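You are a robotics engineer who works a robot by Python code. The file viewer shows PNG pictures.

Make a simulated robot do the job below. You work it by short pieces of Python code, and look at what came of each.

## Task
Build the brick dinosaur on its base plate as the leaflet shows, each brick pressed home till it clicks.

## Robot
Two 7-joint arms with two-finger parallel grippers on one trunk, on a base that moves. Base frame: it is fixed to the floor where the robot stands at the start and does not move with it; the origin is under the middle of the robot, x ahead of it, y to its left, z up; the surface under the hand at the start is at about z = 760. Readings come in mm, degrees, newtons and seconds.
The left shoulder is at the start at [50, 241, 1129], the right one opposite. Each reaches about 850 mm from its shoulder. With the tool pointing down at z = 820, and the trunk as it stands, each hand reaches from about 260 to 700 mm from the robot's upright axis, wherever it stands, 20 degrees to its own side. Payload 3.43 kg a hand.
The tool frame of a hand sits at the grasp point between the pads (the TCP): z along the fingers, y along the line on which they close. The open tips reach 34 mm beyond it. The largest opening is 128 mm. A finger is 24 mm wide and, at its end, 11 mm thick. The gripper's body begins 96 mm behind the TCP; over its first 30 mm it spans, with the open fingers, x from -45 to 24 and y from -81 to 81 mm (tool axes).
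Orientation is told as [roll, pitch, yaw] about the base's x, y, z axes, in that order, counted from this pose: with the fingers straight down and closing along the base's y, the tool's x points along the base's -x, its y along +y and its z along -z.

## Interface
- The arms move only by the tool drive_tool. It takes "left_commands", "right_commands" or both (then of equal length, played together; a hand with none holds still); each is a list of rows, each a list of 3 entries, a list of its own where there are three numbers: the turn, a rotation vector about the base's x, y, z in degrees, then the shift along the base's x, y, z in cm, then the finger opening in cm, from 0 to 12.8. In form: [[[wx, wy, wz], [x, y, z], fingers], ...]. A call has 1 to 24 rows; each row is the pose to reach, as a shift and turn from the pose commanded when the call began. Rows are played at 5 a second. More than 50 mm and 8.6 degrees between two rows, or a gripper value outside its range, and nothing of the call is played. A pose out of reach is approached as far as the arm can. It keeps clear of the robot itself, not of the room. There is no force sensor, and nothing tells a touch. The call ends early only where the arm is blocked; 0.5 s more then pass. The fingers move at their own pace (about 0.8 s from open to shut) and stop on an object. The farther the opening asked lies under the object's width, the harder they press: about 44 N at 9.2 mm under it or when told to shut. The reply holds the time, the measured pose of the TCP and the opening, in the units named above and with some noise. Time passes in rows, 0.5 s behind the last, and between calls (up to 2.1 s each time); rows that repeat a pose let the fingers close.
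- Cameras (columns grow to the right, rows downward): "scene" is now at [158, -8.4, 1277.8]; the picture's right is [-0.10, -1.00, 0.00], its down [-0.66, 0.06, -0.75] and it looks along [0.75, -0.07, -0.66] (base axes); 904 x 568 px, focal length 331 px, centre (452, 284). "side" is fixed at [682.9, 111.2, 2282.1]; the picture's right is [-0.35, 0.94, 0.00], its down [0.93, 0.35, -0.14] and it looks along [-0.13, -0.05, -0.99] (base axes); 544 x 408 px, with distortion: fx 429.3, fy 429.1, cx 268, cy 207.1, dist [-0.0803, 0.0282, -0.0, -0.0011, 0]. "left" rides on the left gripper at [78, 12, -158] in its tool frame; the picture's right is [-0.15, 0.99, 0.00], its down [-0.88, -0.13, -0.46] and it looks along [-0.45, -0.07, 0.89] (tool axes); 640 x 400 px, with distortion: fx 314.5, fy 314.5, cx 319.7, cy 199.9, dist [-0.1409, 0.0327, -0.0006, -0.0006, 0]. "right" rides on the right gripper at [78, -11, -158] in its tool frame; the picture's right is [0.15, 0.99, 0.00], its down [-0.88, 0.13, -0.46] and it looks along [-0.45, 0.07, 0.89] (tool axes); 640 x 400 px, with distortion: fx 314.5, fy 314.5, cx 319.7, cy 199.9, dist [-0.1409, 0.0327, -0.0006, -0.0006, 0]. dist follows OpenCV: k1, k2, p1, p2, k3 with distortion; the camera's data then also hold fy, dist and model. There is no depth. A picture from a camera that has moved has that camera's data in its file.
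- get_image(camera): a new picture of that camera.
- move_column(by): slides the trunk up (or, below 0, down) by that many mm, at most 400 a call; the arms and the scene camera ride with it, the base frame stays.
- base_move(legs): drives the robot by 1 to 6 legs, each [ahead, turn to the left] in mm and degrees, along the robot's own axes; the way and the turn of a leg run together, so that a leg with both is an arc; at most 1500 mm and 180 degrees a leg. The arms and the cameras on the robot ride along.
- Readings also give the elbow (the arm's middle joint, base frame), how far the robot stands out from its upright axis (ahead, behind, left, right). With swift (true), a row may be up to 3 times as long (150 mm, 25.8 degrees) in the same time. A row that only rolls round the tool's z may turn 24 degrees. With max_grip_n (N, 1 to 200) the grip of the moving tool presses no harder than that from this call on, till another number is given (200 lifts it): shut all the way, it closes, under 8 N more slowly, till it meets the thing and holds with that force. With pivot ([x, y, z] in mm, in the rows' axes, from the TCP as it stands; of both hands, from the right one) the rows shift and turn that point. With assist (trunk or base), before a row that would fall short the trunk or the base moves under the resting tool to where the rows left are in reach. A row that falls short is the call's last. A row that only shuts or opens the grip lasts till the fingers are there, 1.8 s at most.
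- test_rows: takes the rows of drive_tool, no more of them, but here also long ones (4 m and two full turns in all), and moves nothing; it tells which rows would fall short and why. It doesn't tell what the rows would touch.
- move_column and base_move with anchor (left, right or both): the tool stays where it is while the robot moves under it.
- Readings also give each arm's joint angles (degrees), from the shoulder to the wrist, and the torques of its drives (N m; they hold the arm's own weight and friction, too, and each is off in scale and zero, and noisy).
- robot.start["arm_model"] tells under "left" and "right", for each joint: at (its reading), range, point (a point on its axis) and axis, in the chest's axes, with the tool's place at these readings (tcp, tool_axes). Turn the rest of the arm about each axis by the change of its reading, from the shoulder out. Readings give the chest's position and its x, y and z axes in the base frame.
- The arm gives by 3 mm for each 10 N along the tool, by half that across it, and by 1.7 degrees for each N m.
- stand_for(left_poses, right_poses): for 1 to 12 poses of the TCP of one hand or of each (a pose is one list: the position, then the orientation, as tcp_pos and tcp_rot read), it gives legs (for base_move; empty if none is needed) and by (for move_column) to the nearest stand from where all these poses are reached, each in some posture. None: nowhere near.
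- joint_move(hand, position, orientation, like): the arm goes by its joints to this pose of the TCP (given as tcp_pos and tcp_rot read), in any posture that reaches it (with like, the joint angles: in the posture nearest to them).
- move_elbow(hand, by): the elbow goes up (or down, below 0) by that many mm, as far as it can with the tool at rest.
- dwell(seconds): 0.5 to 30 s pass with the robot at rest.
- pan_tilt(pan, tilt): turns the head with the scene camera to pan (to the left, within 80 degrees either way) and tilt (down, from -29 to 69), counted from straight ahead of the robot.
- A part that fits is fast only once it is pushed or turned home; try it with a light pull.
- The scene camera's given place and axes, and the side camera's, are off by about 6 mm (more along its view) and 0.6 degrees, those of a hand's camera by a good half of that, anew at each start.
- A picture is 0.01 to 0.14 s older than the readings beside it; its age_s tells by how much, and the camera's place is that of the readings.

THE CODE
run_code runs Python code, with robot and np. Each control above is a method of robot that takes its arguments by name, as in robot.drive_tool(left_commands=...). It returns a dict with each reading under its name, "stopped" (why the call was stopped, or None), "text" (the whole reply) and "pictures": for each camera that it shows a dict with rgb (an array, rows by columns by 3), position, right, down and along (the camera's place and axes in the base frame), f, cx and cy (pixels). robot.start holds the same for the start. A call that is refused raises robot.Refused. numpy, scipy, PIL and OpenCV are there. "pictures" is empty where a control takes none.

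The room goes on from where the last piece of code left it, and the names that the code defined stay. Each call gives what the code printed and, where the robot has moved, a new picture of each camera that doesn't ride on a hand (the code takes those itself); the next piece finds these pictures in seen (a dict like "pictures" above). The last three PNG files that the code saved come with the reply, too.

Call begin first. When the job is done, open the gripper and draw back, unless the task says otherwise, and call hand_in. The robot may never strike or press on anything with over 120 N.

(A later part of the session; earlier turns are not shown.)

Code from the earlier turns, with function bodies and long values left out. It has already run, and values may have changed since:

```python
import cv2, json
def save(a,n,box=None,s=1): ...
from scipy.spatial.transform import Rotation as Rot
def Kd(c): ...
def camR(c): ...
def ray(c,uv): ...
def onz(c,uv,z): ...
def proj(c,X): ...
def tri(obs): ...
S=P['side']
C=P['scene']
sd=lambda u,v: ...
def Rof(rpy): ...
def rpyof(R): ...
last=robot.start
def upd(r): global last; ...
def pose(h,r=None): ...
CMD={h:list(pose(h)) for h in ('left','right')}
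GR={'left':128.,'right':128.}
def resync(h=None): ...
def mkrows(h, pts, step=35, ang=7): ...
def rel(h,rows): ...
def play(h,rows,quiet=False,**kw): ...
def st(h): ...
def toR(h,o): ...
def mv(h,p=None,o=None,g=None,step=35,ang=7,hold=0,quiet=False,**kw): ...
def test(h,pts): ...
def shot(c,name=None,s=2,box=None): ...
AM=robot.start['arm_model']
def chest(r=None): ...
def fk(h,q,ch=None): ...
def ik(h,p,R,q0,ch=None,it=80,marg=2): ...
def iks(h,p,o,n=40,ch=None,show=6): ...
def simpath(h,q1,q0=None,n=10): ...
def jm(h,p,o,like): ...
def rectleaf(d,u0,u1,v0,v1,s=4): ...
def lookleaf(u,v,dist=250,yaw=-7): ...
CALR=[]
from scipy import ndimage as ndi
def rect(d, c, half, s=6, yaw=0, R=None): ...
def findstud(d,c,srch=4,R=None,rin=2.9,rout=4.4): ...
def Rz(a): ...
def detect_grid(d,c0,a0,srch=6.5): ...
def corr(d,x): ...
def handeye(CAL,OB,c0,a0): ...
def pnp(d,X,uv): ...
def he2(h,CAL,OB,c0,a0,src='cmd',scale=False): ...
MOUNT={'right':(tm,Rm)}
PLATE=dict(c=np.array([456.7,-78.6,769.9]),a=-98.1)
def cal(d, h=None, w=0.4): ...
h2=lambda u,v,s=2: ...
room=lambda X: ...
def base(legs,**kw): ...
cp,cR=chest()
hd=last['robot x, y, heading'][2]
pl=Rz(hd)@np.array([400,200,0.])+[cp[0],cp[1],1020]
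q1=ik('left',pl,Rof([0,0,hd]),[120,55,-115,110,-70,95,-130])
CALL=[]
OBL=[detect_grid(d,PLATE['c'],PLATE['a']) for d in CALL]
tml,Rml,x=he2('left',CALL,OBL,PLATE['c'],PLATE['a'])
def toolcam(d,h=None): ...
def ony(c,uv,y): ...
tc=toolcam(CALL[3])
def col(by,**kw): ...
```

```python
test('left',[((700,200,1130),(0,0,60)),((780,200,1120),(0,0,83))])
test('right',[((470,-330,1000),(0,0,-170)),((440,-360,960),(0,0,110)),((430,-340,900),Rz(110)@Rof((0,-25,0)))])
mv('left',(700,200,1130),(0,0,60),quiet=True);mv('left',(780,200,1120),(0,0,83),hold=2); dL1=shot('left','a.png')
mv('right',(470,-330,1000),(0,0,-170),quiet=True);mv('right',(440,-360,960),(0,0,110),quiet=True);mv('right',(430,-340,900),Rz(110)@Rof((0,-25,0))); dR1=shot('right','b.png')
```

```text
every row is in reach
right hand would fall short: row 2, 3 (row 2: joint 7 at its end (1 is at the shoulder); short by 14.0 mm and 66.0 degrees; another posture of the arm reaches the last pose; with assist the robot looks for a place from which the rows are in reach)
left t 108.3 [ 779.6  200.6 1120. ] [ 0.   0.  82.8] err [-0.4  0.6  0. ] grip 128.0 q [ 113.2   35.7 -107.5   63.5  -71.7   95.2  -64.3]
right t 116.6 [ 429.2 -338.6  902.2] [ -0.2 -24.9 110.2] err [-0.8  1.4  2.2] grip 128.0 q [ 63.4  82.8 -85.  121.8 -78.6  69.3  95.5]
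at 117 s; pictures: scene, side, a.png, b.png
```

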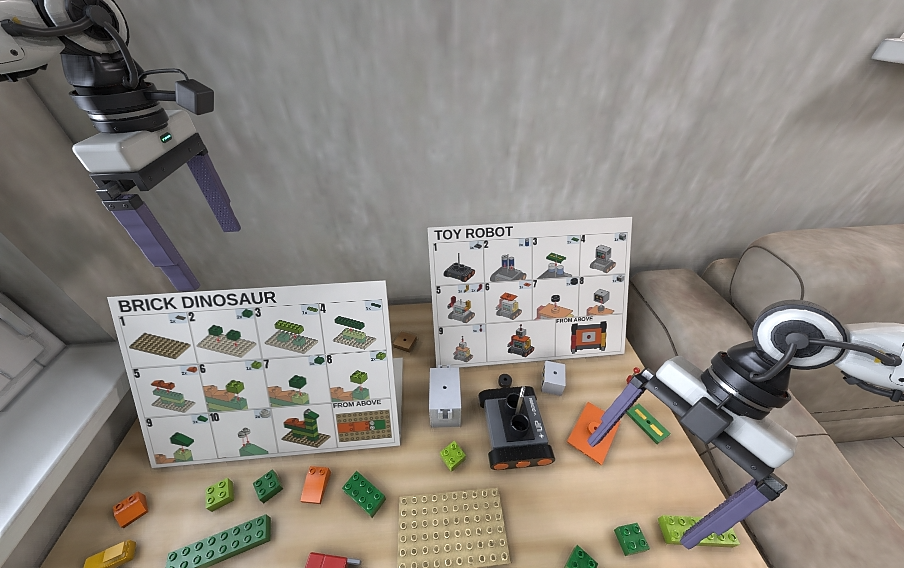

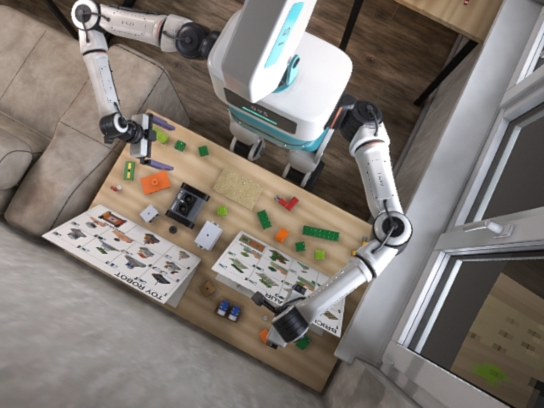

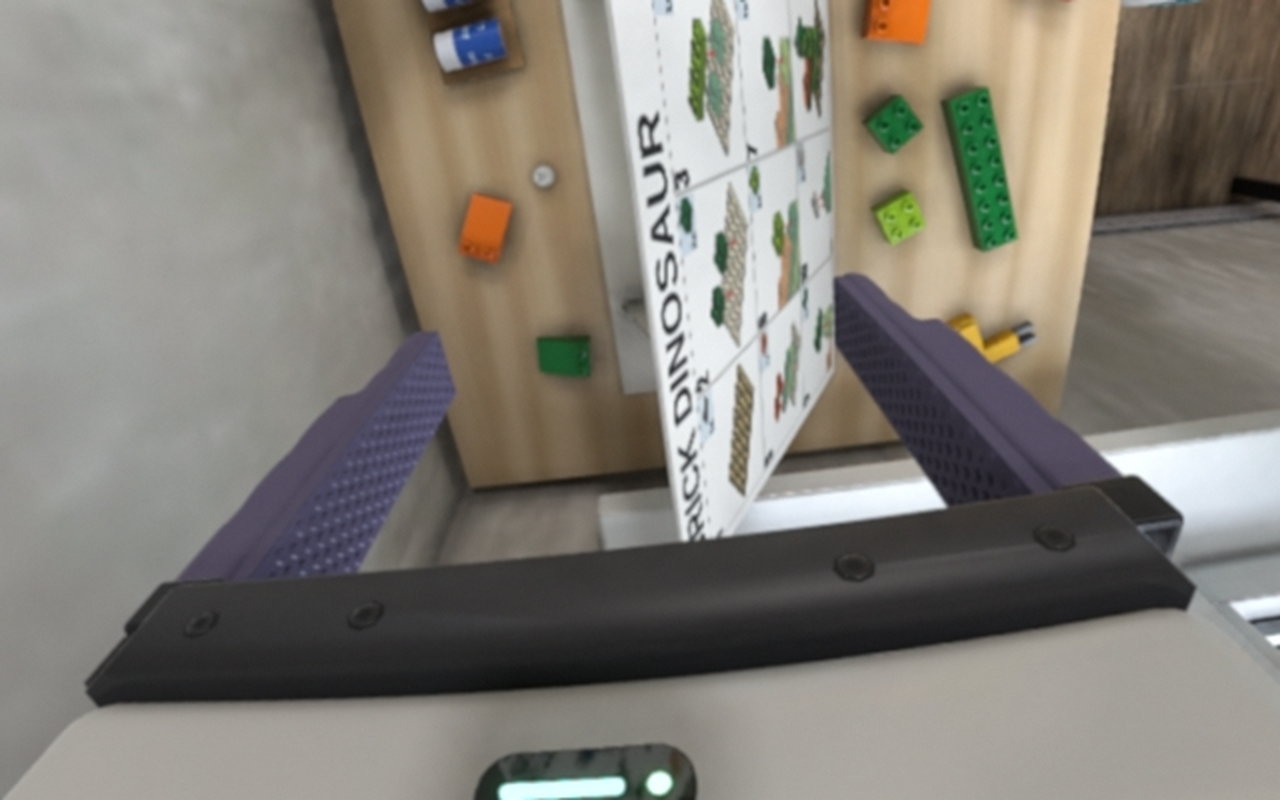

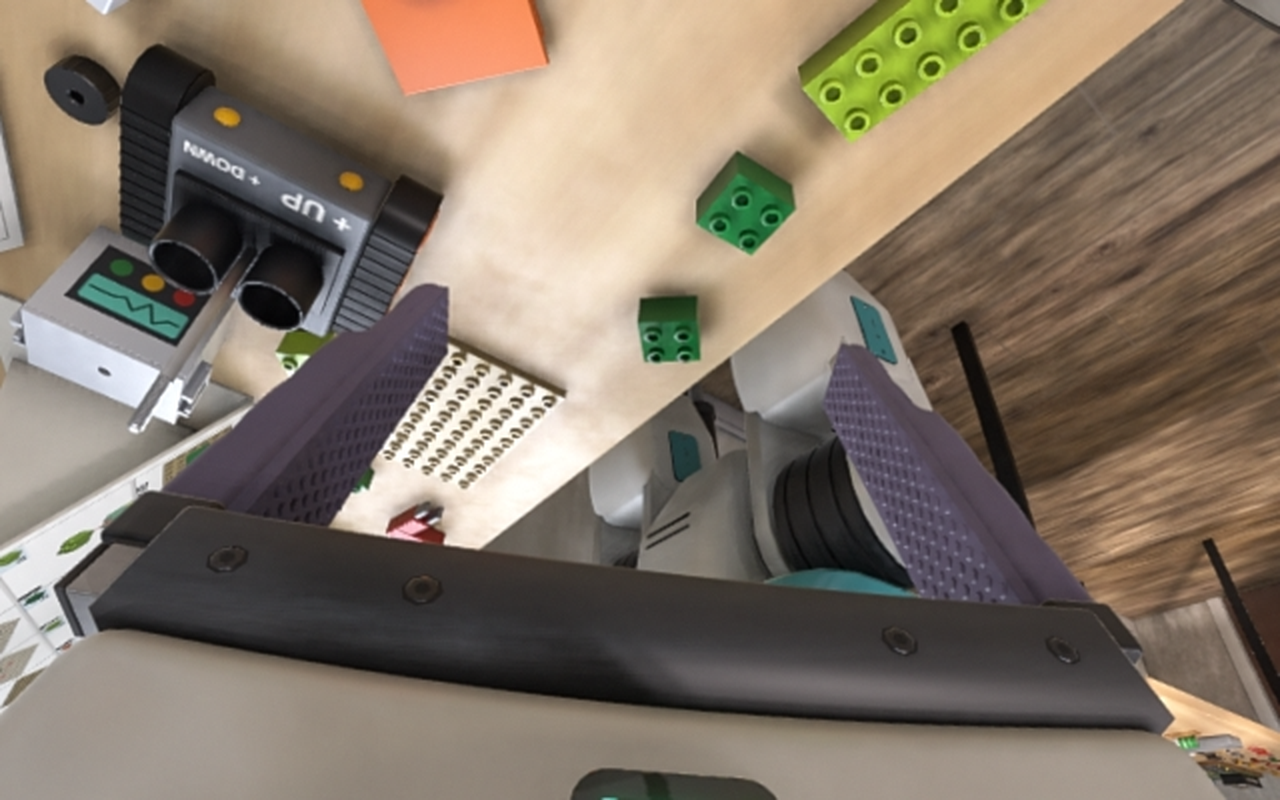

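```python
mv('left',(830,200,1120),(0,0,83),hold=2); dL2=shot('left','a.png')
mv('left',(700,200,1150),(0,0,83),hold=2); dL3=shot('left','b.png')
e=cal(dL1)
print('eye',onz(e,h2(543,176),768),'orange',onz(e,[h2(472,193),h2(513,203),h2(498,263),h2(459,253)],772),'green',onz(e,[h2(538,338),h2(590,337),h2(590,377),h2(540,372)],772))
print('foot',room(onz(e,[h2(560,5),h2(623,392)],762)),'back',room(onz(e,[h2(335,10),h2(470,488)],760)))
print('batt',onz(e,[h2(445,83),h2(523,68)],765))
e=cal(dR1)
print('vent',tri([(e,h2(690,514)),(e,h2(690,514))]) if 0 else '')
v=ray(e,h2(690,514))[0];print('vent at y',ony(e,h2(690,514),-57),'thigh',ony(e,[h2(745,412),h2(733,360)],-110))
```

```text
left t 117.6 [ 830.5  199.6 1120.8] [ 0.   0.1 82.8] err [ 0.5 -0.4  0.8] grip 128.0 q [ 108.1   24.3 -107.    39.4  -72.4   96.9  -76.5]
left t 119.0 [ 701.7  201.7 1151. ] [-0.3  0.1 82.9] err [1.7 1.7 1. ] grip 128.0 q [ 121.1   46.7 -106.8   86.7  -69.7   97.3  -51.9]
eye [[849.46 170.05 768.  ]] orange [[907.33 166.08 772.  ]
 [878.51 182.87 772.  ]
 [907.31 225.51 772.  ]
 [935.59 208.43 772.  ]] green [[897.39 297.56 772.  ]
 [853.56 308.85 772.  ]
 [865.04 345.38 772.  ]
 [906.58 328.75 772.  ]]
foot [[785.78 157.22 762.  ]
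 [788.31 476.39 762.  ]] back [[954.2  128.81 760.  ]
 [959.42 563.19 760.  ]]
batt [[899.66  82.52 765.  ]
 [839.05  90.11 765.  ]]
vent 
vent at y [[245.01 -57.   759.63]] thigh [[ 223.07 -110.    676.47]
 [ 234.15 -110.    621.  ]]
at 119 s; pictures: scene, side, a.png, b.png
```

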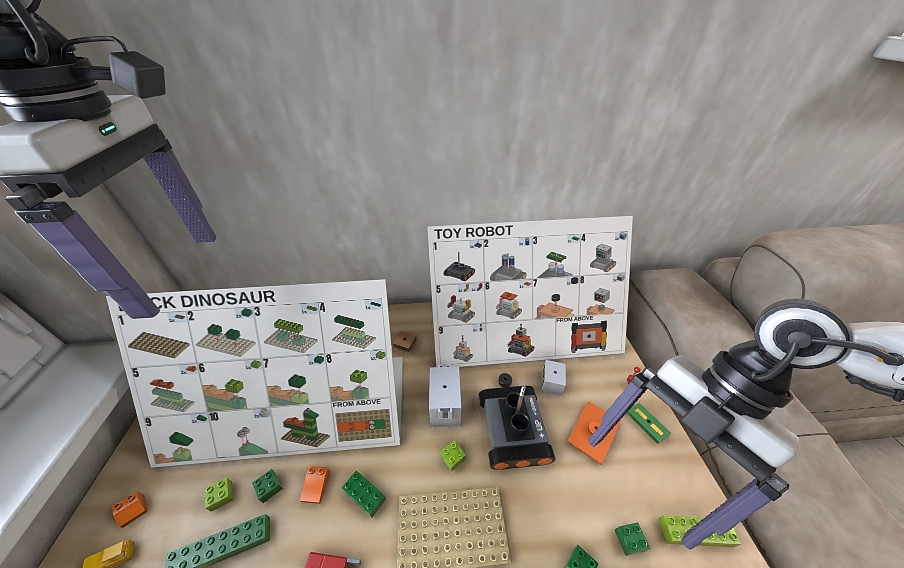

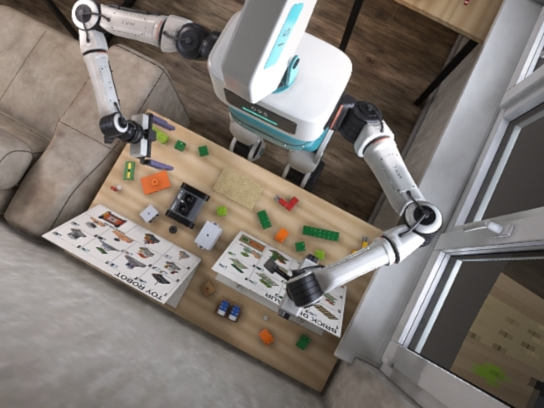

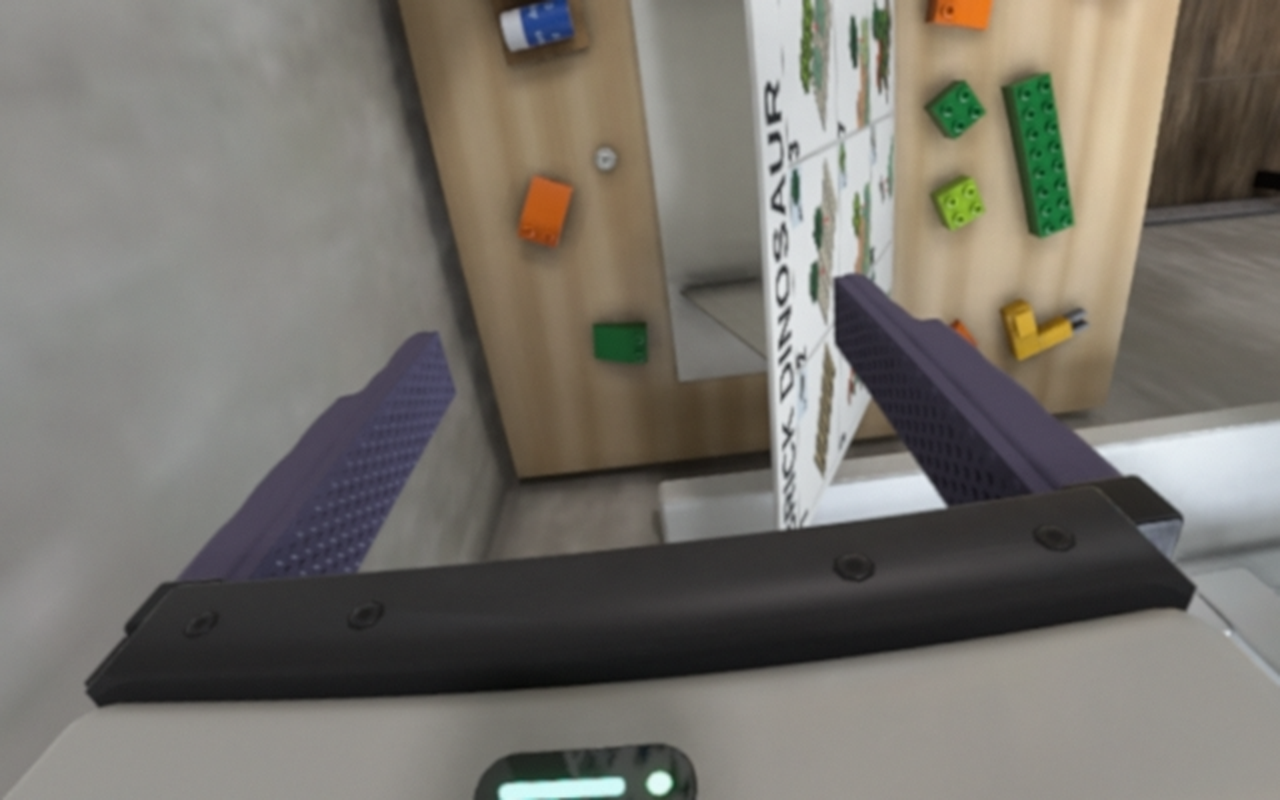

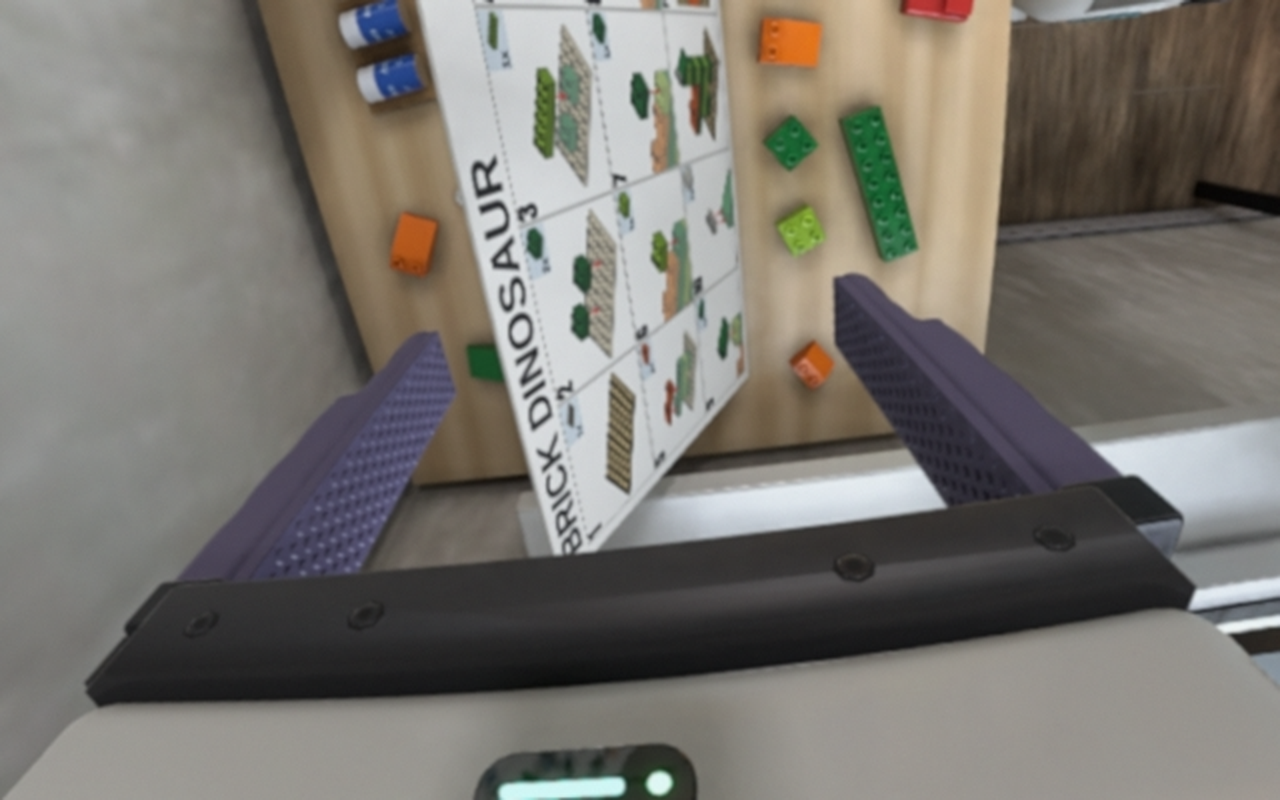

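```python
RM=Rz(-7.6)
for d,a,b in [(dL1,(606,2),(682,540)),(dL2,(745,2),(779,528)),(dL3,(419,2),(553,552))]:
    e=cal(d)
    for z in (1010,1020,1030): print(z,room(onz(e,[h2(*a),h2(*b)],z))[:,:2].ravel())
e=cal(dL2)
print('eye',room(onz(e,h2(605,158),768)),'foot',room(onz(e,[h2(631,5),h2(679,381),h2(684,290)],762)),'back',room(onz(e,[h2(400,5),h2(518,478)],760)))
print(room([[907,195,772],[880,320,772]]))
print('table front',room(onz(e,[h2(1178,5),h2(1105,400)],760)))
print(room(chest()[0]))
```

```text
1010 [743.54 193.53 742.89 452.46]
1020 [743.23 194.7  742.59 444.02]
1030 [742.91 195.88 742.3  435.57]
1010 [740.76 206.82 738.94 458.53]
1020 [742.39 207.75 740.64 450.1 ]
1030 [744.02 208.68 742.34 441.67]
1010 [744.01 166.15 744.68 466.13]
1020 [741.06 167.77 741.7  457.72]
1030 [738.11 169.39 738.72 449.31]
eye [[818.64 281.06 768.  ]] foot [[783.24 175.52 762.  ]
 [783.09 482.97 762.  ]
 [769.43 397.92 762.  ]] back [[952.59 146.97 760.  ]
 [954.13 569.04 760.  ]]
[[873.24 313.24 772.  ]
 [829.95 433.57 772.  ]]
table front [[355.78 211.13 760.  ]
 [356.34 562.67 760.  ]]
[ 179.03    2.6  1227.1 ]
at 119 s; pictures: none, as the robot has not moved
```

```python
E=[cal(dL1),cal(dL2),cal(dL3)]
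X,er=tri([(E[0],h2(600,495)),(E[1],h2(660,483)),(E[2],h2(519,492))]);print('sill low corner',room(X),er)
X,er=tri([(E[0],h2(600,522)),(E[1],h2(662,512)),(E[2],h2(520,513))]);print('sill top corner',room(X),er)
def samp(d,X):
    uv=proj(d,X.reshape(-1,3)).reshape(*X.shape[:-1],2).astype(np.float32)
    return cv2.remap(d['rgb'].astype(np.float32).mean(2),uv[...,0],uv[...,1],cv2.INTER_LINEAR),uv
Y,Z=np.meshgrid(np.arange(270,420,1.5),np.arange(850,1050,1.5))
for xw in range(940,1020,8):
    X=np.stack([np.full_like(Y,xw),Y,Z],-1)@RM.T
    a,ua=samp(E[0],X);b,ub=samp(E[1],X)
    hp=lambda a:ndi.gaussian_filter(a,1.5)-ndi.gaussian_filter(a,8)
    a,b=hp(a),hp(b);m=(ua[...,0]>5)&(ub[...,0]>5)&(ua[...,1]>5)&(ub[...,1]>5)&(ua[...,1]<200)&(ub[...,1]<200)
    print(xw,m.sum(),round(np.corrcoef(a[m],b[m])[0,1],2))
mv('right',(470,-280,920),Rz(130)@Rof((0,-25,0))); dR2=shot('right','b.png')
```

```text
sill low corner [809.57 530.4  848.87] [np.float64(0.729579333098501), np.float64(0.8478306082355638), np.float64(0.8851580031370976)]
sill top corner [810.67 546.73 863.2 ] [np.float64(1.39032477396231), np.float64(2.1561270291111736), np.float64(2.551620243107941)]
940 8978 -0.05
948 8881 -0.15
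956 8785 -0.19
964 8690 -0.18
972 8591 -0.2
980 8494 -0.25
988 8395 -0.28
996 8299 -0.23
1004 8202 -0.09
1012 8103 0.14
right t 120.0 [ 470.7 -278.5  920.1] [  0.  -25.1 130.2] err [0.7 1.5 0.1] grip 128.0 q [ 69.6  63.6 -84.  115.3 -78.2  81.4  91.4]
at 120 s; pictures: scene, side, b.png
```

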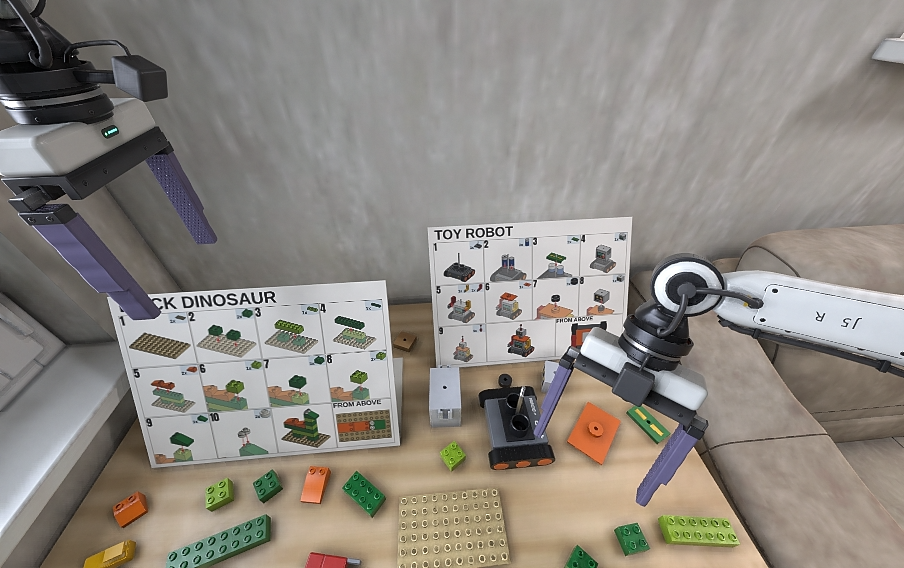

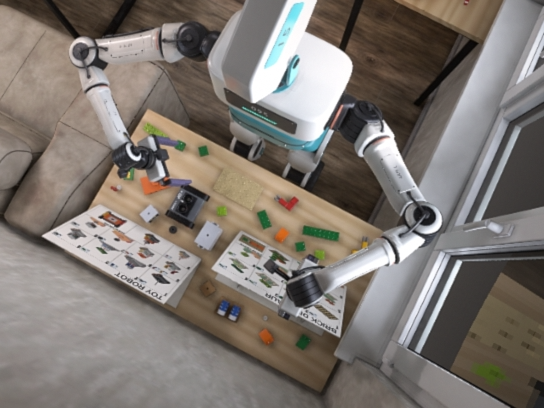

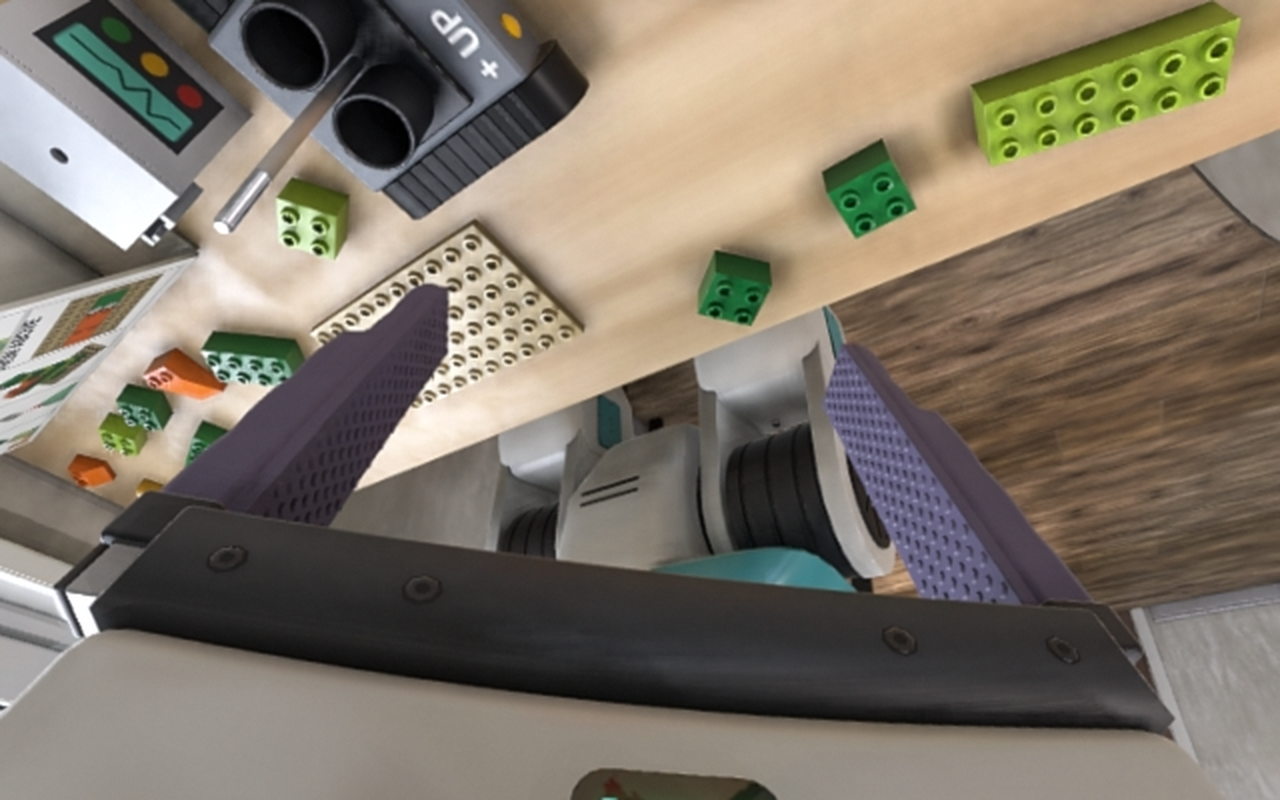

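```python
for xw in range(1010,1130,10):
    X=np.stack([np.full_like(Y,xw),Y,Z],-1)@RM.T
    a,ua=samp(E[0],X);b,ub=samp(E[1],X)
    a,b=hp(a),hp(b);m=(ua[...,0]>5)&(ub[...,0]>5)&(ua[...,1]>5)&(ub[...,1]>5)&(ua[...,1]<200)&(ub[...,1]<200)
    print(xw,m.sum(),round(np.corrcoef(a[m],b[m])[0,1],2))
e1,e2=cal(dR1),cal(dR2)
for n,a,b in [('vent r',(690,514),(638,477)),('vent l',(647,538),(583,495)),('thigh in',(745,412),(700,390)),('lthigh',(594,513),(500,463))]:
    X,er=tri([(e1,h2(*a)),(e2,h2(*b))]);print(n,room(X)-room(chest()[0])*[1,1,0],er)
```

```text
1010 8126 0.09
1020 8005 0.12
1030 7857 0.12
1040 7651 0.07
1050 7396 0.04
1060 7134 0.02
1070 6865 0.01
1080 6593 -0.01
1090 6314 -0.03
1100 6026 -0.05
1110 5735 -0.06
1120 5436 -0.07
vent r [ 72.17 -27.85 760.29] [np.float64(0.32348171936106324), np.float64(0.32411904396281516)]
vent l [ 76.7   27.04 764.96] [np.float64(0.11649849960282459), np.float64(0.11892120063296549)]
thigh in [ 45.27 -70.63 664.87] [np.float64(0.09442106436362498), np.float64(0.0927061511985976)]
lthigh [ 43.7  190.91 664.46] [np.float64(0.03815285761178895), np.float64(0.0398644583078836)]
at 120 s; pictures: none, as the robot has not moved
```

```python
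C2=seen['scene'];print(C2['position'])
Y,Z=np.meshgrid(np.arange(-200,150,2.),np.arange(1080,1280,2.))
for xw in range(930,1080,10):
    X=np.stack([np.full_like(Y,xw),Y,Z],-1)@RM.T
    a,ua=samp(C,X);b,ub=samp(C2,X)
    a,b=hp(a),hp(b);m=(ua[...,1]>15)&(ub[...,1]>15)&(ua[...,1]<135)&(ub[...,1]<210)
    print(xw,m.sum(),round(np.corrcoef(a[m],b[m])[0,1],2))
Y,Z=np.meshgrid(np.arange(290,420,1.5),np.arange(830,950,1.5))
for xw in range(940,1060,10):
    X=np.stack([np.full_like(Y,xw),Y,Z],-1)@RM.T
    a,ua=samp(E[2],X);b,ub=samp(E[1],X)
    a,b=hp(a),hp(b);m=(ua[...,0]>25)&(ub[...,0]>25)&(ua[...,1]>25)&(ub[...,1]>25)&(ua[...,1]<300)&(ub[...,1]<300)
    print('L',xw,m.sum(),round(np.corrcoef(a[m],b[m])[0,1],2))
```

```text
[ 333.8  -49.5 1378.7]
930 14700 0.54
940 14700 0.58
950 14586 0.66
960 14525 0.72
970 14525 0.74
980 14525 0.73
990 14525 0.71
1000 14406 0.72
1010 14350 0.68
1020 14350 0.62
1030 14350 0.58
1040 14350 0.54
1050 14226 0.52
1060 14175 0.47
1070 14175 0.42
L 940 6960 -0.24
L 950 6960 0.02
L 960 6960 -0.01
L 970 6960 0.11
L 980 6960 0.1
L 990 6960 0.05
L 1000 6960 0.06
L 1010 6960 0.09
L 1020 6960 0.09
L 1030 6960 0.12
L 1040 6960 0.13
L 1050 6960 0.13
at 120 s; pictures: none, as the robot has not moved
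```

```python
def unroom(X): return np.array(X,float)@RM.T
def dleaf(X):
    # distance of room points from the leaflet's board
    a=np.array([596.,762]);b=np.array([743.,1021]);u=(b-a)/np.linalg.norm(b-a);L=np.linalg.norm(b-a)
    Q=X[:,[0,2]]-a;t=np.clip(Q@u,0,L);d=np.linalg.norm(Q-t[:,None]*u,axis=1)
    dy=np.maximum(0,np.maximum(55-X[:,1],X[:,1]-482));return np.hypot(d,dy)-2
def dbox(X,lo,hi): return np.linalg.norm(np.maximum(0,np.maximum(np.array(lo)-X,X-np.array(hi))),axis=1)
def body(h,q,ch=None,g=60):
    x,R,pts,ax=fk(h,q,ch);B=[]
    seg=lambda a,b,r,n,nm:[B.append((a+(b-a)*t,r,nm)) for t in np.linspace(0,1,n)]
    seg(pts[1],pts[3],55,10,'upper');seg(pts[3],pts[3],72,1,'elbow');seg(pts[3],pts[5],45,30,'fore');seg(pts[5]-ax[5]*25,pts[5]+ax[5]*25,42,3,'wrist');seg(pts[5],x-R[:,2]*150,42,6,'flange')
    for yy in np.linspace(-85,85,9):
        for xx in(-45,26):
            for zz in(-96,-125,-150): B.append((x+R@[xx,yy,zz],0,'body'))
    sg=1 if h=='left' else -1
    B.append((x+R@[85,12*sg,-172],32,'cam'))
    for s in(-1,1): seg(x+R@[0,s*(g/2+8),25],x+R@[0,s*(g/2+10),-96],16,8,'finger')
    return np.array([b[0] for b in B]),np.array([b[1] for b in B]),[b[2] for b in B]
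def clear(h,q,ch=None,g=60):
    X,r,nm=body(h,q,ch,g);X=room(X);out={}
    for k,d in dict(leaf=dleaf(X),wall=962-X[:,0],sill=dbox(X,[-500,515,840],[815,700,890]),win=np.where(X[:,0]>760,570,620)-X[:,1],batt=dbox(X,[820,90,760],[885,200,835])).items():
        d=d-r;i=d.argmin();out[k]=(round(d[i]),nm[i])
    return out
def stand(xr,yr,hrel,z=1228): return unroom([xr,yr,z]),Rz(hrel-7.6)
T={'eye':((849.5,170,795),(0,0,172)),'orange':((910,200,800),(0,0,56)),'orangeLean':((910,200,800),Rot.from_rotvec(Rz(56)@[0,-10,0],degrees=True).as_matrix()@Rof((0,0,56))),'green':((872,323,800),(0,0,165)),'green2':((872,323,800),(0,0,-15))}
for s in [(235,3,-20),(210,90,-30)]:
    ch=stand(*s);print(s)
    for n,(p,o) in T.items():
        o_=iks('left',p,o,n=30,ch=ch,show=0)
        o_=[(m,q,clear('left',q,ch)) for m,q in o_ if q[0]>30 and q[4]<0]
        o_.sort(key=lambda a:-fk('left',a[1],ch)[2][3][2])
        for m,q,c in o_[:1]+o_[len(o_)//2:len(o_)//2+1]: print(n,round(m),q.round(0),fk('left',q,ch)[2][3].round(0),c)
```

```text
(235, 3, -20)
eye 3 [  98.   55. -144.   78.  -71.   45.   32.] [ 670.  296. 1237.] {'leaf': (16, 'fore'), 'wall': (26, 'cam'), 'sill': (149, 'body'), 'win': (166, 'elbow'), 'batt': (26, 'finger')}
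eye 11 [ 61. -12.  86.  78. -63. -82. 133.] [ 608.   -2. 1080.] {'leaf': (-20, 'fore'), 'wall': (26, 'cam'), 'sill': (149, 'body'), 'win': (204, 'body'), 'batt': (26, 'finger')}
orange 3 [  93.   49. -144.   57.  -53.   50. -104.] [ 682.  266. 1221.] {'leaf': (47, 'fore'), 'wall': (-10, 'body'), 'sill': (119, 'body'), 'win': (173, 'body'), 'batt': (88, 'finger')}
orange 25 [ 62.   2.  81.  57. -61. -82.  25.] [ 647.   63. 1085.] {'leaf': (-6, 'fore'), 'wall': (-10, 'body'), 'sill': (119, 'body'), 'win': (173, 'body'), 'batt': (88, 'finger')}
orangeLean 2 [  95.   49. -145.   65.  -73.   47.  -85.] [ 683.  264. 1230.] {'leaf': (39, 'fore'), 'wall': (-2, 'body'), 'sill': (135, 'body'), 'win': (189, 'body'), 'batt': (81, 'finger')}
orangeLean 18 [ 56.  -5.  73.  66. -59. -78.  28.] [ 618.   35. 1060.] {'leaf': (-23, 'fore'), 'wall': (-2, 'body'), 'sill': (134, 'body'), 'win': (189, 'body'), 'batt': (81, 'body')}
green 2 [  95.   66. -145.   62.  -59.   49.   -5.] [ 639.  347. 1225.] {'leaf': (14, 'fore'), 'wall': (26, 'cam'), 'sill': (6, 'body'), 'win': (44, 'body'), 'batt': (160, 'body')}
green 35 [ 65.  12.  94.  62. -67. -80. 116.] [ 667.  112. 1098.] {'leaf': (-7, 'fore'), 'wall': (26, 'cam'), 'sill': (6, 'body'), 'win': (44, 'body'), 'batt': (160, 'body')}
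green2 36 [ 76.  14. 111.  62. -85. -68. -67.] [ 686.  115. 1148.] {'leaf': (-14, 'cam'), 'wall': (77, 'wrist'), 'sill': (6, 'body'), 'win': (47, 'body'), 'batt': (158, 'body')}
green2 17 [ 40.  18.  58.  62. -25. -98. -47.] [ 613.  172. 1013.] {'leaf': (-39, 'fore'), 'wall': (83, 'wrist'), 'sill': (6, 'body'), 'win': (47, 'body'), 'batt': (158, 'body')}
(210, 90, -30)
eye 2 [  99.   59. -145.   82.  -75.   45.   43.] [ 699.  327. 1239.] {'leaf': (16, 'wrist'), 'wall': (26, 'cam'), 'sill': (149, 'body'), 'win': (132, 'elbow'), 'batt': (26, 'finger')}
eye 11 [ 60. -12.  87.  82. -62. -83. 139.] [ 591.   23. 1077.] {'leaf': (-23, 'fore'), 'wall': (26, 'cam'), 'sill': (149, 'body'), 'win': (204, 'body'), 'batt': (26, 'finger')}
orange 2 [  95.   56. -145.   64.  -59.   48.  -92.] [ 706.  307. 1229.] {'leaf': (52, 'fore'), 'wall': (-10, 'body'), 'sill': (119, 'body'), 'win': (151, 'elbow'), 'batt': (88, 'finger')}
orange 24 [ 66.   1.  91.  64. -68. -79.  26.] [ 646.   71. 1100.] {'leaf': (1, 'fore'), 'wall': (-9, 'body'), 'sill': (119, 'body'), 'win': (173, 'body'), 'batt': (88, 'finger')}
orangeLean 2 [  97.   54. -145.   70.  -77.   48.  -74.] [ 708.  299. 1234.] {'leaf': (43, 'fore'), 'wall': (-2, 'body'), 'sill': (135, 'body'), 'win': (158, 'elbow'), 'batt': (81, 'finger')}
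orangeLean 17 [ 62.  -6.  86.  70. -69. -73.  29.] [ 617.   44. 1085.] {'leaf': (-12, 'fore'), 'wall': (-2, 'body'), 'sill': (134, 'body'), 'win': (189, 'body'), 'batt': (81, 'body')}
green 2 [ 101.   77. -145.   73.  -71.   49.   11.] [ 656.  407. 1228.] {'leaf': (15, 'fore'), 'wall': (26, 'cam'), 'sill': (6, 'body'), 'win': (44, 'body'), 'batt': (160, 'body')}
green 32 [ 63.   9.  96.  73. -65. -81. 116.] [ 663.  114. 1090.] {'leaf': (-10, 'fore'), 'wall': (26, 'cam'), 'sill': (6, 'body'), 'win': (44, 'body'), 'batt': (160, 'body')}
green2 3 [ 100.   77. -143.   73.  -72.   49. -169.] [ 655.  408. 1226.] {'leaf': (-13, 'cam'), 'wall': (85, 'body'), 'sill': (6, 'body'), 'win': (47, 'body'), 'batt': (158, 'body')}
green2 33 [ 65.  10.  99.  73. -67. -79. -64.] [ 667.  112. 1098.] {'leaf': (-14, 'cam'), 'wall': (78, 'wrist'), 'sill': (6, 'body'), 'win': (47, 'body'), 'batt': (158, 'body')}
at 120 s; pictures: none, as the robot has not moved
```

```python
mv('right',(470,-320,1050),(0,0,-175),quiet=True); mv('right',(470,-340,1080),(0,0,-70))
mv('left',(680,280,1150),(0,0,20))
base([[52,0],[0,-20]])
print(room(chest()[0]),last['left_tcp_pos'],last['left_tcp_rot'],last['left_elbow'])
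def leanR(yaw,pitch=0,roll=0): return Rz(yaw)@Rof((roll,pitch,0))
def best(h,p,R,q0=None):
    q=ik(h,np.array(p,float),R,last[h+'_joint angles'] if q0 is None else q0); return q
for n,p,R in [('eye',(849.5+6,170,795),leanR(-7.6,10)),('eye',(849.5+8,170,795),leanR(-7.6,15)),('eye',(849.5,170,795),leanR(172,-5)),('green',(878,322,800),leanR(-15,15)),('green',(875,322,800),leanR(165,-5)),('orange',(905,195,800),leanR(56,-10))]:
    for q0 in ([95,50,-140,60,-60,50,-60],[95,35,-120,60,-75,60,-60]):
        for q7 in (-150,-60,30):
            q=best('left',p,R,q0[:6]+[q7])
            if q is not None: break
        if q is not None: print(n,q.round(0),clear('left',q))
        else: print(n,None)
```

```text
right t 125.6 [ 470.3 -339.2 1081.3] [ -0.1   0.2 -69.7] err [0.3 0.8 1.3] grip 128.0 q [ 86.2  69.5 -66.7 130.1 -77.8 105.8 -55.2]
left t 127.7 [ 679.   280.2 1149.1] [ 0.2 -0.3 19.8] err [-1.   0.2 -0.9] grip 128.0 q [ 118.2   59.7 -100.5   91.6  -75.7  103.4 -121. ]
stopped in leg 2: the robot was blocked (the scanner: something stands in the base's way); the commanded pose is now the measured one [226.0, -28.8, -14.2] [230.0, -28.0, 1232.6] [512.0, 280.0, 563.0, 591.0]
[ 231.68    2.66 1232.6 ] [766.0, 208.0, 1150.3] [0.2, -0.5, 12.8] [549.2, 402.8, 1308.5]
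eye [  78.   25. -123.   34.  -61.   71. -169.] {'leaf': (12, 'cam'), 'wall': (49, 'wrist'), 'sill': (148, 'body'), 'win': (203, 'body'), 'batt': (27, 'finger')}
eye [  78.   25. -119.   34.  -64.   72. -169.] {'leaf': (11, 'cam'), 'wall': (49, 'wrist'), 'sill': (148, 'body'), 'win': (203, 'body'), 'batt': (27, 'finger')}
eye None
eye None
eye [  89.   26. -145.   50.  -46.   55.   14.] {'leaf': (20, 'fore'), 'wall': (11, 'cam'), 'sill': (149, 'body'), 'win': (204, 'body'), 'batt': (26, 'finger')}
eye [  85.   30. -132.   50.  -59.   59.   17.] {'leaf': (16, 'fore'), 'wall': (11, 'cam'), 'sill': (149, 'body'), 'win': (203, 'elbow'), 'batt': (26, 'finger')}
green None
green None
green [  80.   33. -145.   26.  -36.   65.  -19.] {'leaf': (13, 'fore'), 'wall': (8, 'cam'), 'sill': (10, 'body'), 'win': (46, 'body'), 'batt': (157, 'body')}
green [  77.   35. -128.   25.  -53.   67.  -16.] {'leaf': (10, 'fore'), 'wall': (8, 'cam'), 'sill': (10, 'body'), 'win': (46, 'body'), 'batt': (157, 'body')}
orange [  87.   23. -145.   44.  -57.   51.  -96.] {'leaf': (25, 'fore'), 'wall': (2, 'body'), 'sill': (140, 'body'), 'win': (194, 'body'), 'batt': (75, 'finger')}
orange [  83.   28. -128.   44.  -74.   57.  -93.] {'leaf': (20, 'fore'), 'wall': (2, 'body'), 'sill': (140, 'body'), 'win': (194, 'body'), 'batt': (75, 'finger')}
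at 132 s; pictures: scene, side
```

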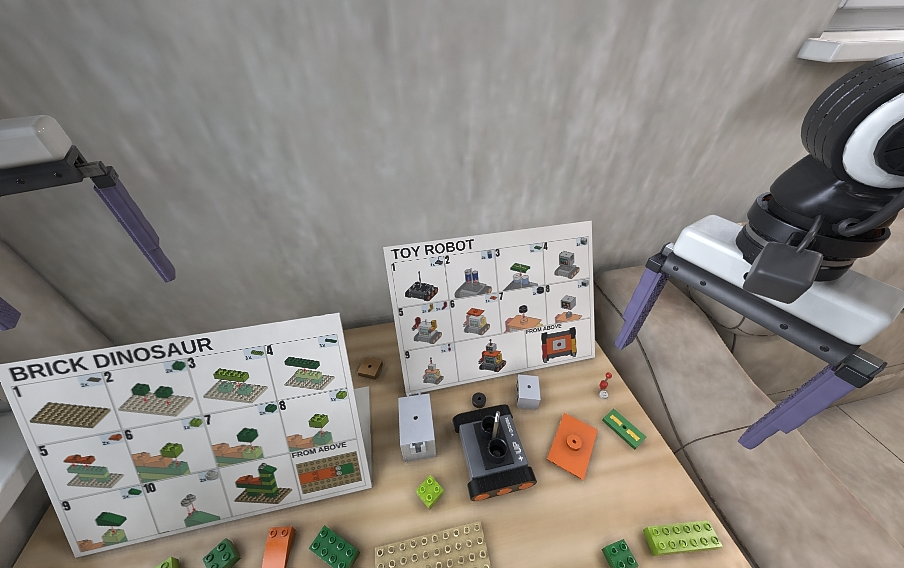

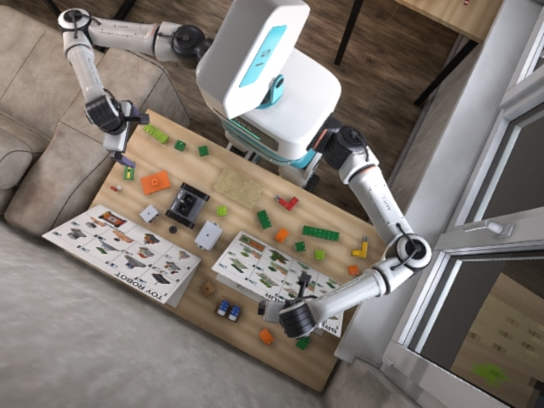

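```python
print('desk',room(onz(S,[(400,3),(478,42)],750)))
cp,cR=chest();hd=last['robot x, y, heading'][2]
mv('left',cp*[1,1,0]+Rz(hd)@[420,40,0]+[0,0,1150],(0,0,hd+30)); print(last['stands out'])
base([[-70,0],[0,-28],[-160,0]]); print(room(chest()[0]))
```

```text
desk [[-493.3   179.37  750.  ]
 [-492.31  522.07  750.  ]]
left t 134.6 [ 645.5  -91.2 1148.9] [-0.3  0.  16. ] err [-1.48  1.05 -1.1 ] grip 128.0 q [116.8  19.4 -95.3  94.2 -64.6  91.8 -75.8]
[471.0, 280.0, 383.0, 591.0]
None [47.5, 95.3, -42.0] [46.4, 94.8, 1232.5] [471.0, 280.0, 382.0, 591.0]
[  33.45  100.1  1232.5 ]
at 138 s; pictures: scene, side
```

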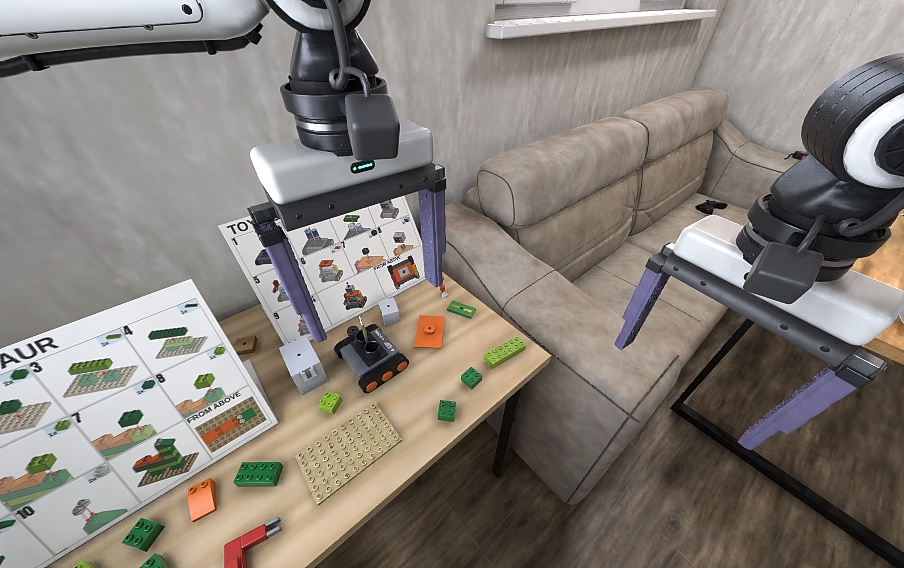

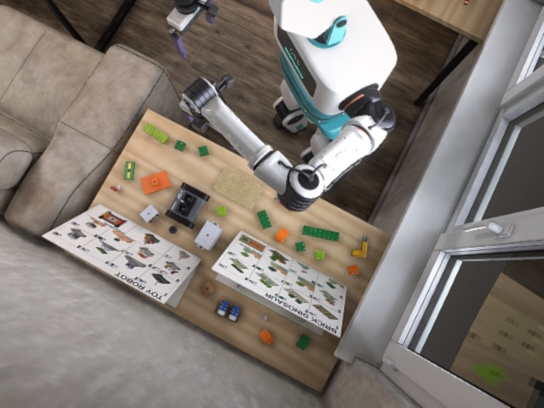

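```python
base([[0,44],[135,0],[0,-44]]); print(room(chest()[0]))
if not last['stopped']:
    base([[35,0]]); print(room(chest()[0]))
print('shoulder',room(fk('left',last['left_joint angles'])[2][1]))
```

```text
None [181.8, 101.0, -40.8] [180.9, 99.2, 1232.5] [472.0, 280.0, 382.0, 591.0]
[ 166.19  122.25 1232.5 ]
stopped in leg 1: the robot was blocked (the scanner: something stands in the base's way); the commanded pose is now the measured one [183.1, 93.5, -40.7] [184.5, 96.2, 1232.8] [472.0, 280.0, 382.0, 591.0]
[ 170.16  119.76 1232.8 ]
shoulder [ 343.64  294.5  1232.8 ]
at 146 s; pictures: scene, side
```

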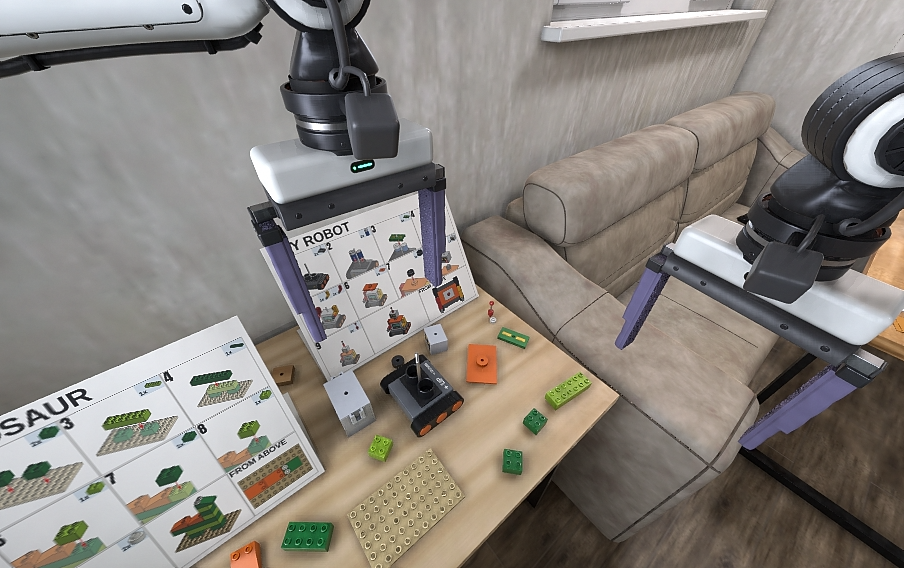

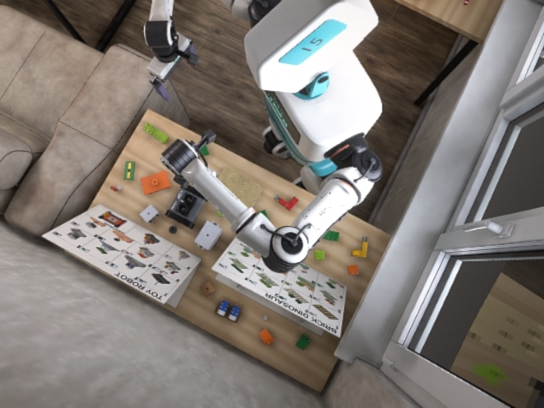

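```python
def body(h,q,ch=None,g=60):
    x,R,pts,ax=fk(h,q,ch);B=[]
    seg=lambda a,b,r,n,nm:[B.append((a+(b-a)*t,r,nm)) for t in np.linspace(0,1,n)]
    seg(pts[1],pts[3],55,10,'upper');seg(pts[3],pts[3],72,1,'elbow');seg(pts[3],pts[5],45,30,'fore');seg(pts[5]-ax[5]*25,pts[5]+ax[5]*25,42,3,'wrist');seg(pts[5],x-R[:,2]*150,44,6,'flange')
    for yy in np.linspace(-83,83,9):
        for xx in(-45 if abs(yy)<45 else -28,26):
            for zz in(-96,-125,-150): B.append((x+R@[xx,yy,zz],0,'body'))
    sg=1 if h=='left' else -1
    B.append((x+R@[85,12*sg,-172],32,'cam'))
    for s in(-1,1): seg(x+R@[0,s*(g/2+8),25],x+R@[0,s*(g/2+10),-96],16,8,'finger')
    return np.array([b[0] for b in B]),np.array([b[1] for b in B]),[b[2] for b in B]
def ikq3(h,p,R,q3,q0):
    # IK with joint 3 held
    rg=np.array(AM[h]['range']);q=np.array(q0,float);q[2]=q3;idx=[0,1,3,4,5,6]
    for _ in range(80):
        x,Q,pts,ax=fk(h,q)
        e=np.r_[p-x,200*Rot.from_matrix(R@Q.T).as_rotvec()]
        if np.linalg.norm(e)<.3: return q if (q>rg[:,0]).all() and (q<rg[:,1]).all() else None
        J=np.r_[np.cross(ax,x-pts).T,200*ax.T][:,idx]
        dq=np.degrees(J.T@np.linalg.solve(J@J.T+30*np.eye(6),e));dq*=min(1,20/np.abs(dq).max());q[idx]+=dq
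        q[6]=(q[6]+180)%360-180
    return None
def evalg(n,tip,R,q3=-135):
    p=np.array(tip)-R[:,2]*32;q=ikq3('left',p,R,q3,[90,50,q3,60,-60,55,-40])
    if q is None: print(n,None);return
    c=clear('left',q); print(n,q.round(0),{k:v for k,v in c.items() if v[0]<60})
for yaw,pit,rol in [(172,0,0),(172,-5,0),(150,-8,0),(135,-10,0),(-7.6,10,0),(-7.6,15,0),(30,15,0),(45,15,0),(82,0,0),(82,0,6),(82,0,-6)]:
    evalg(('eye',yaw,pit,rol),(849.5,170,763),leanR(yaw,pit,rol))
for yaw,pit,rol in [(165,0,0),(165,-5,0),(165,-8,0),(-15,12,0),(-15,18,0),(75,0,0),(75,0,6),(75,0,-6)]:
    evalg(('green',yaw,pit,rol),(878,321,765),leanR(yaw,pit,rol))
for yaw,pit,rol in [(56,0,0),(56,-8,0),(56,0,4),(56,0,-4),(-34,0,0),(-34,-5,0)]:
    evalg(('orange',yaw,pit,rol),(909,199,765),leanR(yaw,pit,rol))
```

```text
('eye', 172, 0, 0) [  91.   58. -135.   72.  -73.   49.   39.] {'leaf': (15, 'fore'), 'wall': (26, 'cam'), 'batt': (26, 'finger')}
('eye', 172, -5, 0) [  89.   55. -135.   64.  -63.   54.   31.] {'leaf': (27, 'fore'), 'wall': (8, 'cam'), 'batt': (26, 'finger')}
('eye', 150, -8, 0) [  88.   51. -135.   59.  -61.   59.    8.] {'leaf': (31, 'fore'), 'wall': (11, 'cam'), 'batt': (25, 'finger')}
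('eye', 135, -10, 0) [  87.   49. -135.   57.  -63.   61.   -5.] {'leaf': (32, 'fore'), 'wall': (23, 'cam'), 'batt': (28, 'finger')}
('eye', -7.6, 10, 0) [  86.   50. -135.   54.  -54.   61. -156.] {'leaf': (11, 'cam'), 'wall': (44, 'wrist'), 'batt': (26, 'finger')}
('eye', -7.6, 15, 0) [  82.   45. -135.   41.  -46.   69. -164.] {'leaf': (26, 'cam'), 'wall': (24, 'wrist'), 'batt': (26, 'finger')}
('eye', 30, 15, 0) [  84.   52. -135.   49.  -41.   61. -132.] {'leaf': (25, 'cam'), 'wall': (33, 'body'), 'batt': (36, 'finger')}
('eye', 45, 15, 0) [  86.   56. -135.   54.  -41.   56. -117.] {'leaf': (28, 'fore'), 'wall': (31, 'body'), 'batt': (43, 'finger')}
('eye', 82, 0, 0) [  91.   58. -135.   72.  -73.   49.  -51.] {'leaf': (15, 'fore'), 'wall': (59, 'body')}
('eye', 82, 0, 6) [  89.   54. -135.   62.  -61.   55.  -60.] {'leaf': (29, 'fore'), 'wall': (41, 'body')}
('eye', 82, 0, -6) [  93.   62. -135.   80.  -86.   44.  -39.] {'leaf': (-14, 'wrist')}
('green', 165, 0, 0) [  89.   72. -135.   63.  -65.   50.    7.] {'leaf': (15, 'fore'), 'wall': (19, 'cam'), 'sill': (3, 'body'), 'win': (50, 'body')}
('green', 165, -5, 0) [  86.   66. -135.   54.  -57.   57.    2.] {'leaf': (26, 'fore'), 'wall': (2, 'cam'), 'sill': (9, 'body'), 'win': (51, 'body')}
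('green', 165, -8, 0) [  84.   63. -135.   47.  -53.   61.   -2.] {'leaf': (30, 'fore'), 'wall': (-8, 'cam'), 'sill': (15, 'body'), 'win': (52, 'body')}
('green', -15, 12, 0) None
('green', -15, 18, 0) None
('green', 75, 0, 0) [  89.   72. -135.   63.  -65.   50.  -83.] {'leaf': (15, 'fore'), 'wall': (48, 'body'), 'sill': (31, 'body')}
('green', 75, 0, 6) [  85.   65. -135.   52.  -56.   58.  -89.] {'leaf': (27, 'fore'), 'wall': (30, 'body'), 'sill': (33, 'body')}
('green', 75, 0, -6) [  92.   77. -135.   71.  -75.   44.  -76.] {'leaf': (-2, 'fore'), 'sill': (29, 'body'), 'win': (47, 'elbow')}
('orange', 56, 0, 0) [  86.   53. -135.   51.  -57.   53.  -96.] {'leaf': (40, 'fore'), 'wall': (1, 'body')}
('orange', 56, -8, 0) [  88.   53. -135.   58.  -72.   52.  -81.] {'leaf': (34, 'fore'), 'wall': (9, 'body')}
('orange', 56, 0, 4) [  83.   48. -135.   42.  -52.   59. -100.] {'leaf': (44, 'fore'), 'wall': (-11, 'body')}
('orange', 56, 0, -4) [  88.   57. -135.   58.  -62.   47.  -92.] {'leaf': (34, 'fore'), 'wall': (9, 'body')}
('orange', -34, 0, 0) None
('orange', -34, -5, 0) None
at 146 s; pictures: none, as the robot has not moved
```

```python
def elbow(h,by):
    r=upd(robot.move_elbow(hand=h,by=by)); print('elbow',r['stopped'],r[h+'_elbow'],np.array(r[h+'_joint angles']),pose(h)[0]-CMD[h][0]); return r
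def cl(): 
    c=clear('left',last['left_joint angles'],g=GR['left']); return c
def gmv(p,o=None,g=None,seg=40,lim=3,q3max=None,step=20,hold=0):
    h='left';rows=mkrows(h,[(p,toR(h,o),GR[h] if g is None else g)],seg,12)
    for i,(q,Q,gg) in enumerate(rows):
        if q3max is not None and last['left_joint angles'][2]>q3max: elbow(h,25)
        qq=ik(h,q,Q,last['left_joint angles'],marg=0)
        if qq is None: raise RuntimeError('no ik')
        c=clear(h,qq,g=gg)
        if min(v[0] for v in c.values())<lim: print(q,qq,c); raise RuntimeError('too near')
        mv(h,q,Q,gg,step=step,quiet=True,hold=hold if i==len(rows)-1 else 0)
    st(h);print(cl())
mv('left',(620,100,1150),(0,0,40),g=60)
RO=leanR(56,-8)
gmv((800,180,1100),RO,seg=100,step=35)
gmv((885,195,1075),RO,seg=50,hold=2)
d=shot('left','a.png')
```

```text
left t 148.3 [ 619.4  100.  1152.7] [-0.2 -0.1 39.8] err [-0.6  0.   2.7] grip 60.4 q [128.2  68.7 -99.9 124.1 -64.  103.3 -42.2]
left t 151.0 [ 799.2  180.3 1101.7] [ 0.  -7.8 55.9] err [-0.8  0.3  1.7] grip 60.4 q [ 123.    74.5 -110.6   99.   -86.7  103.7  -61. ]
{'leaf': (40, 'finger'), 'wall': (111, 'body'), 'sill': (266, 'finger'), 'win': (56, 'elbow'), 'batt': (238, 'finger')}
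left t 153.2 [ 885.7  195.5 1079.4] [-0.1 -7.9 55.9] err [0.7 0.5 4.4] grip 60.4 q [ 115.9   68.3 -111.3   77.7  -89.2   96.7  -76.3]
{'leaf': (65, 'finger'), 'wall': (29, 'body'), 'sill': (230, 'finger'), 'win': (84, 'elbow'), 'batt': (223, 'finger')}
at 153 s; pictures: scene, side, a.png
```

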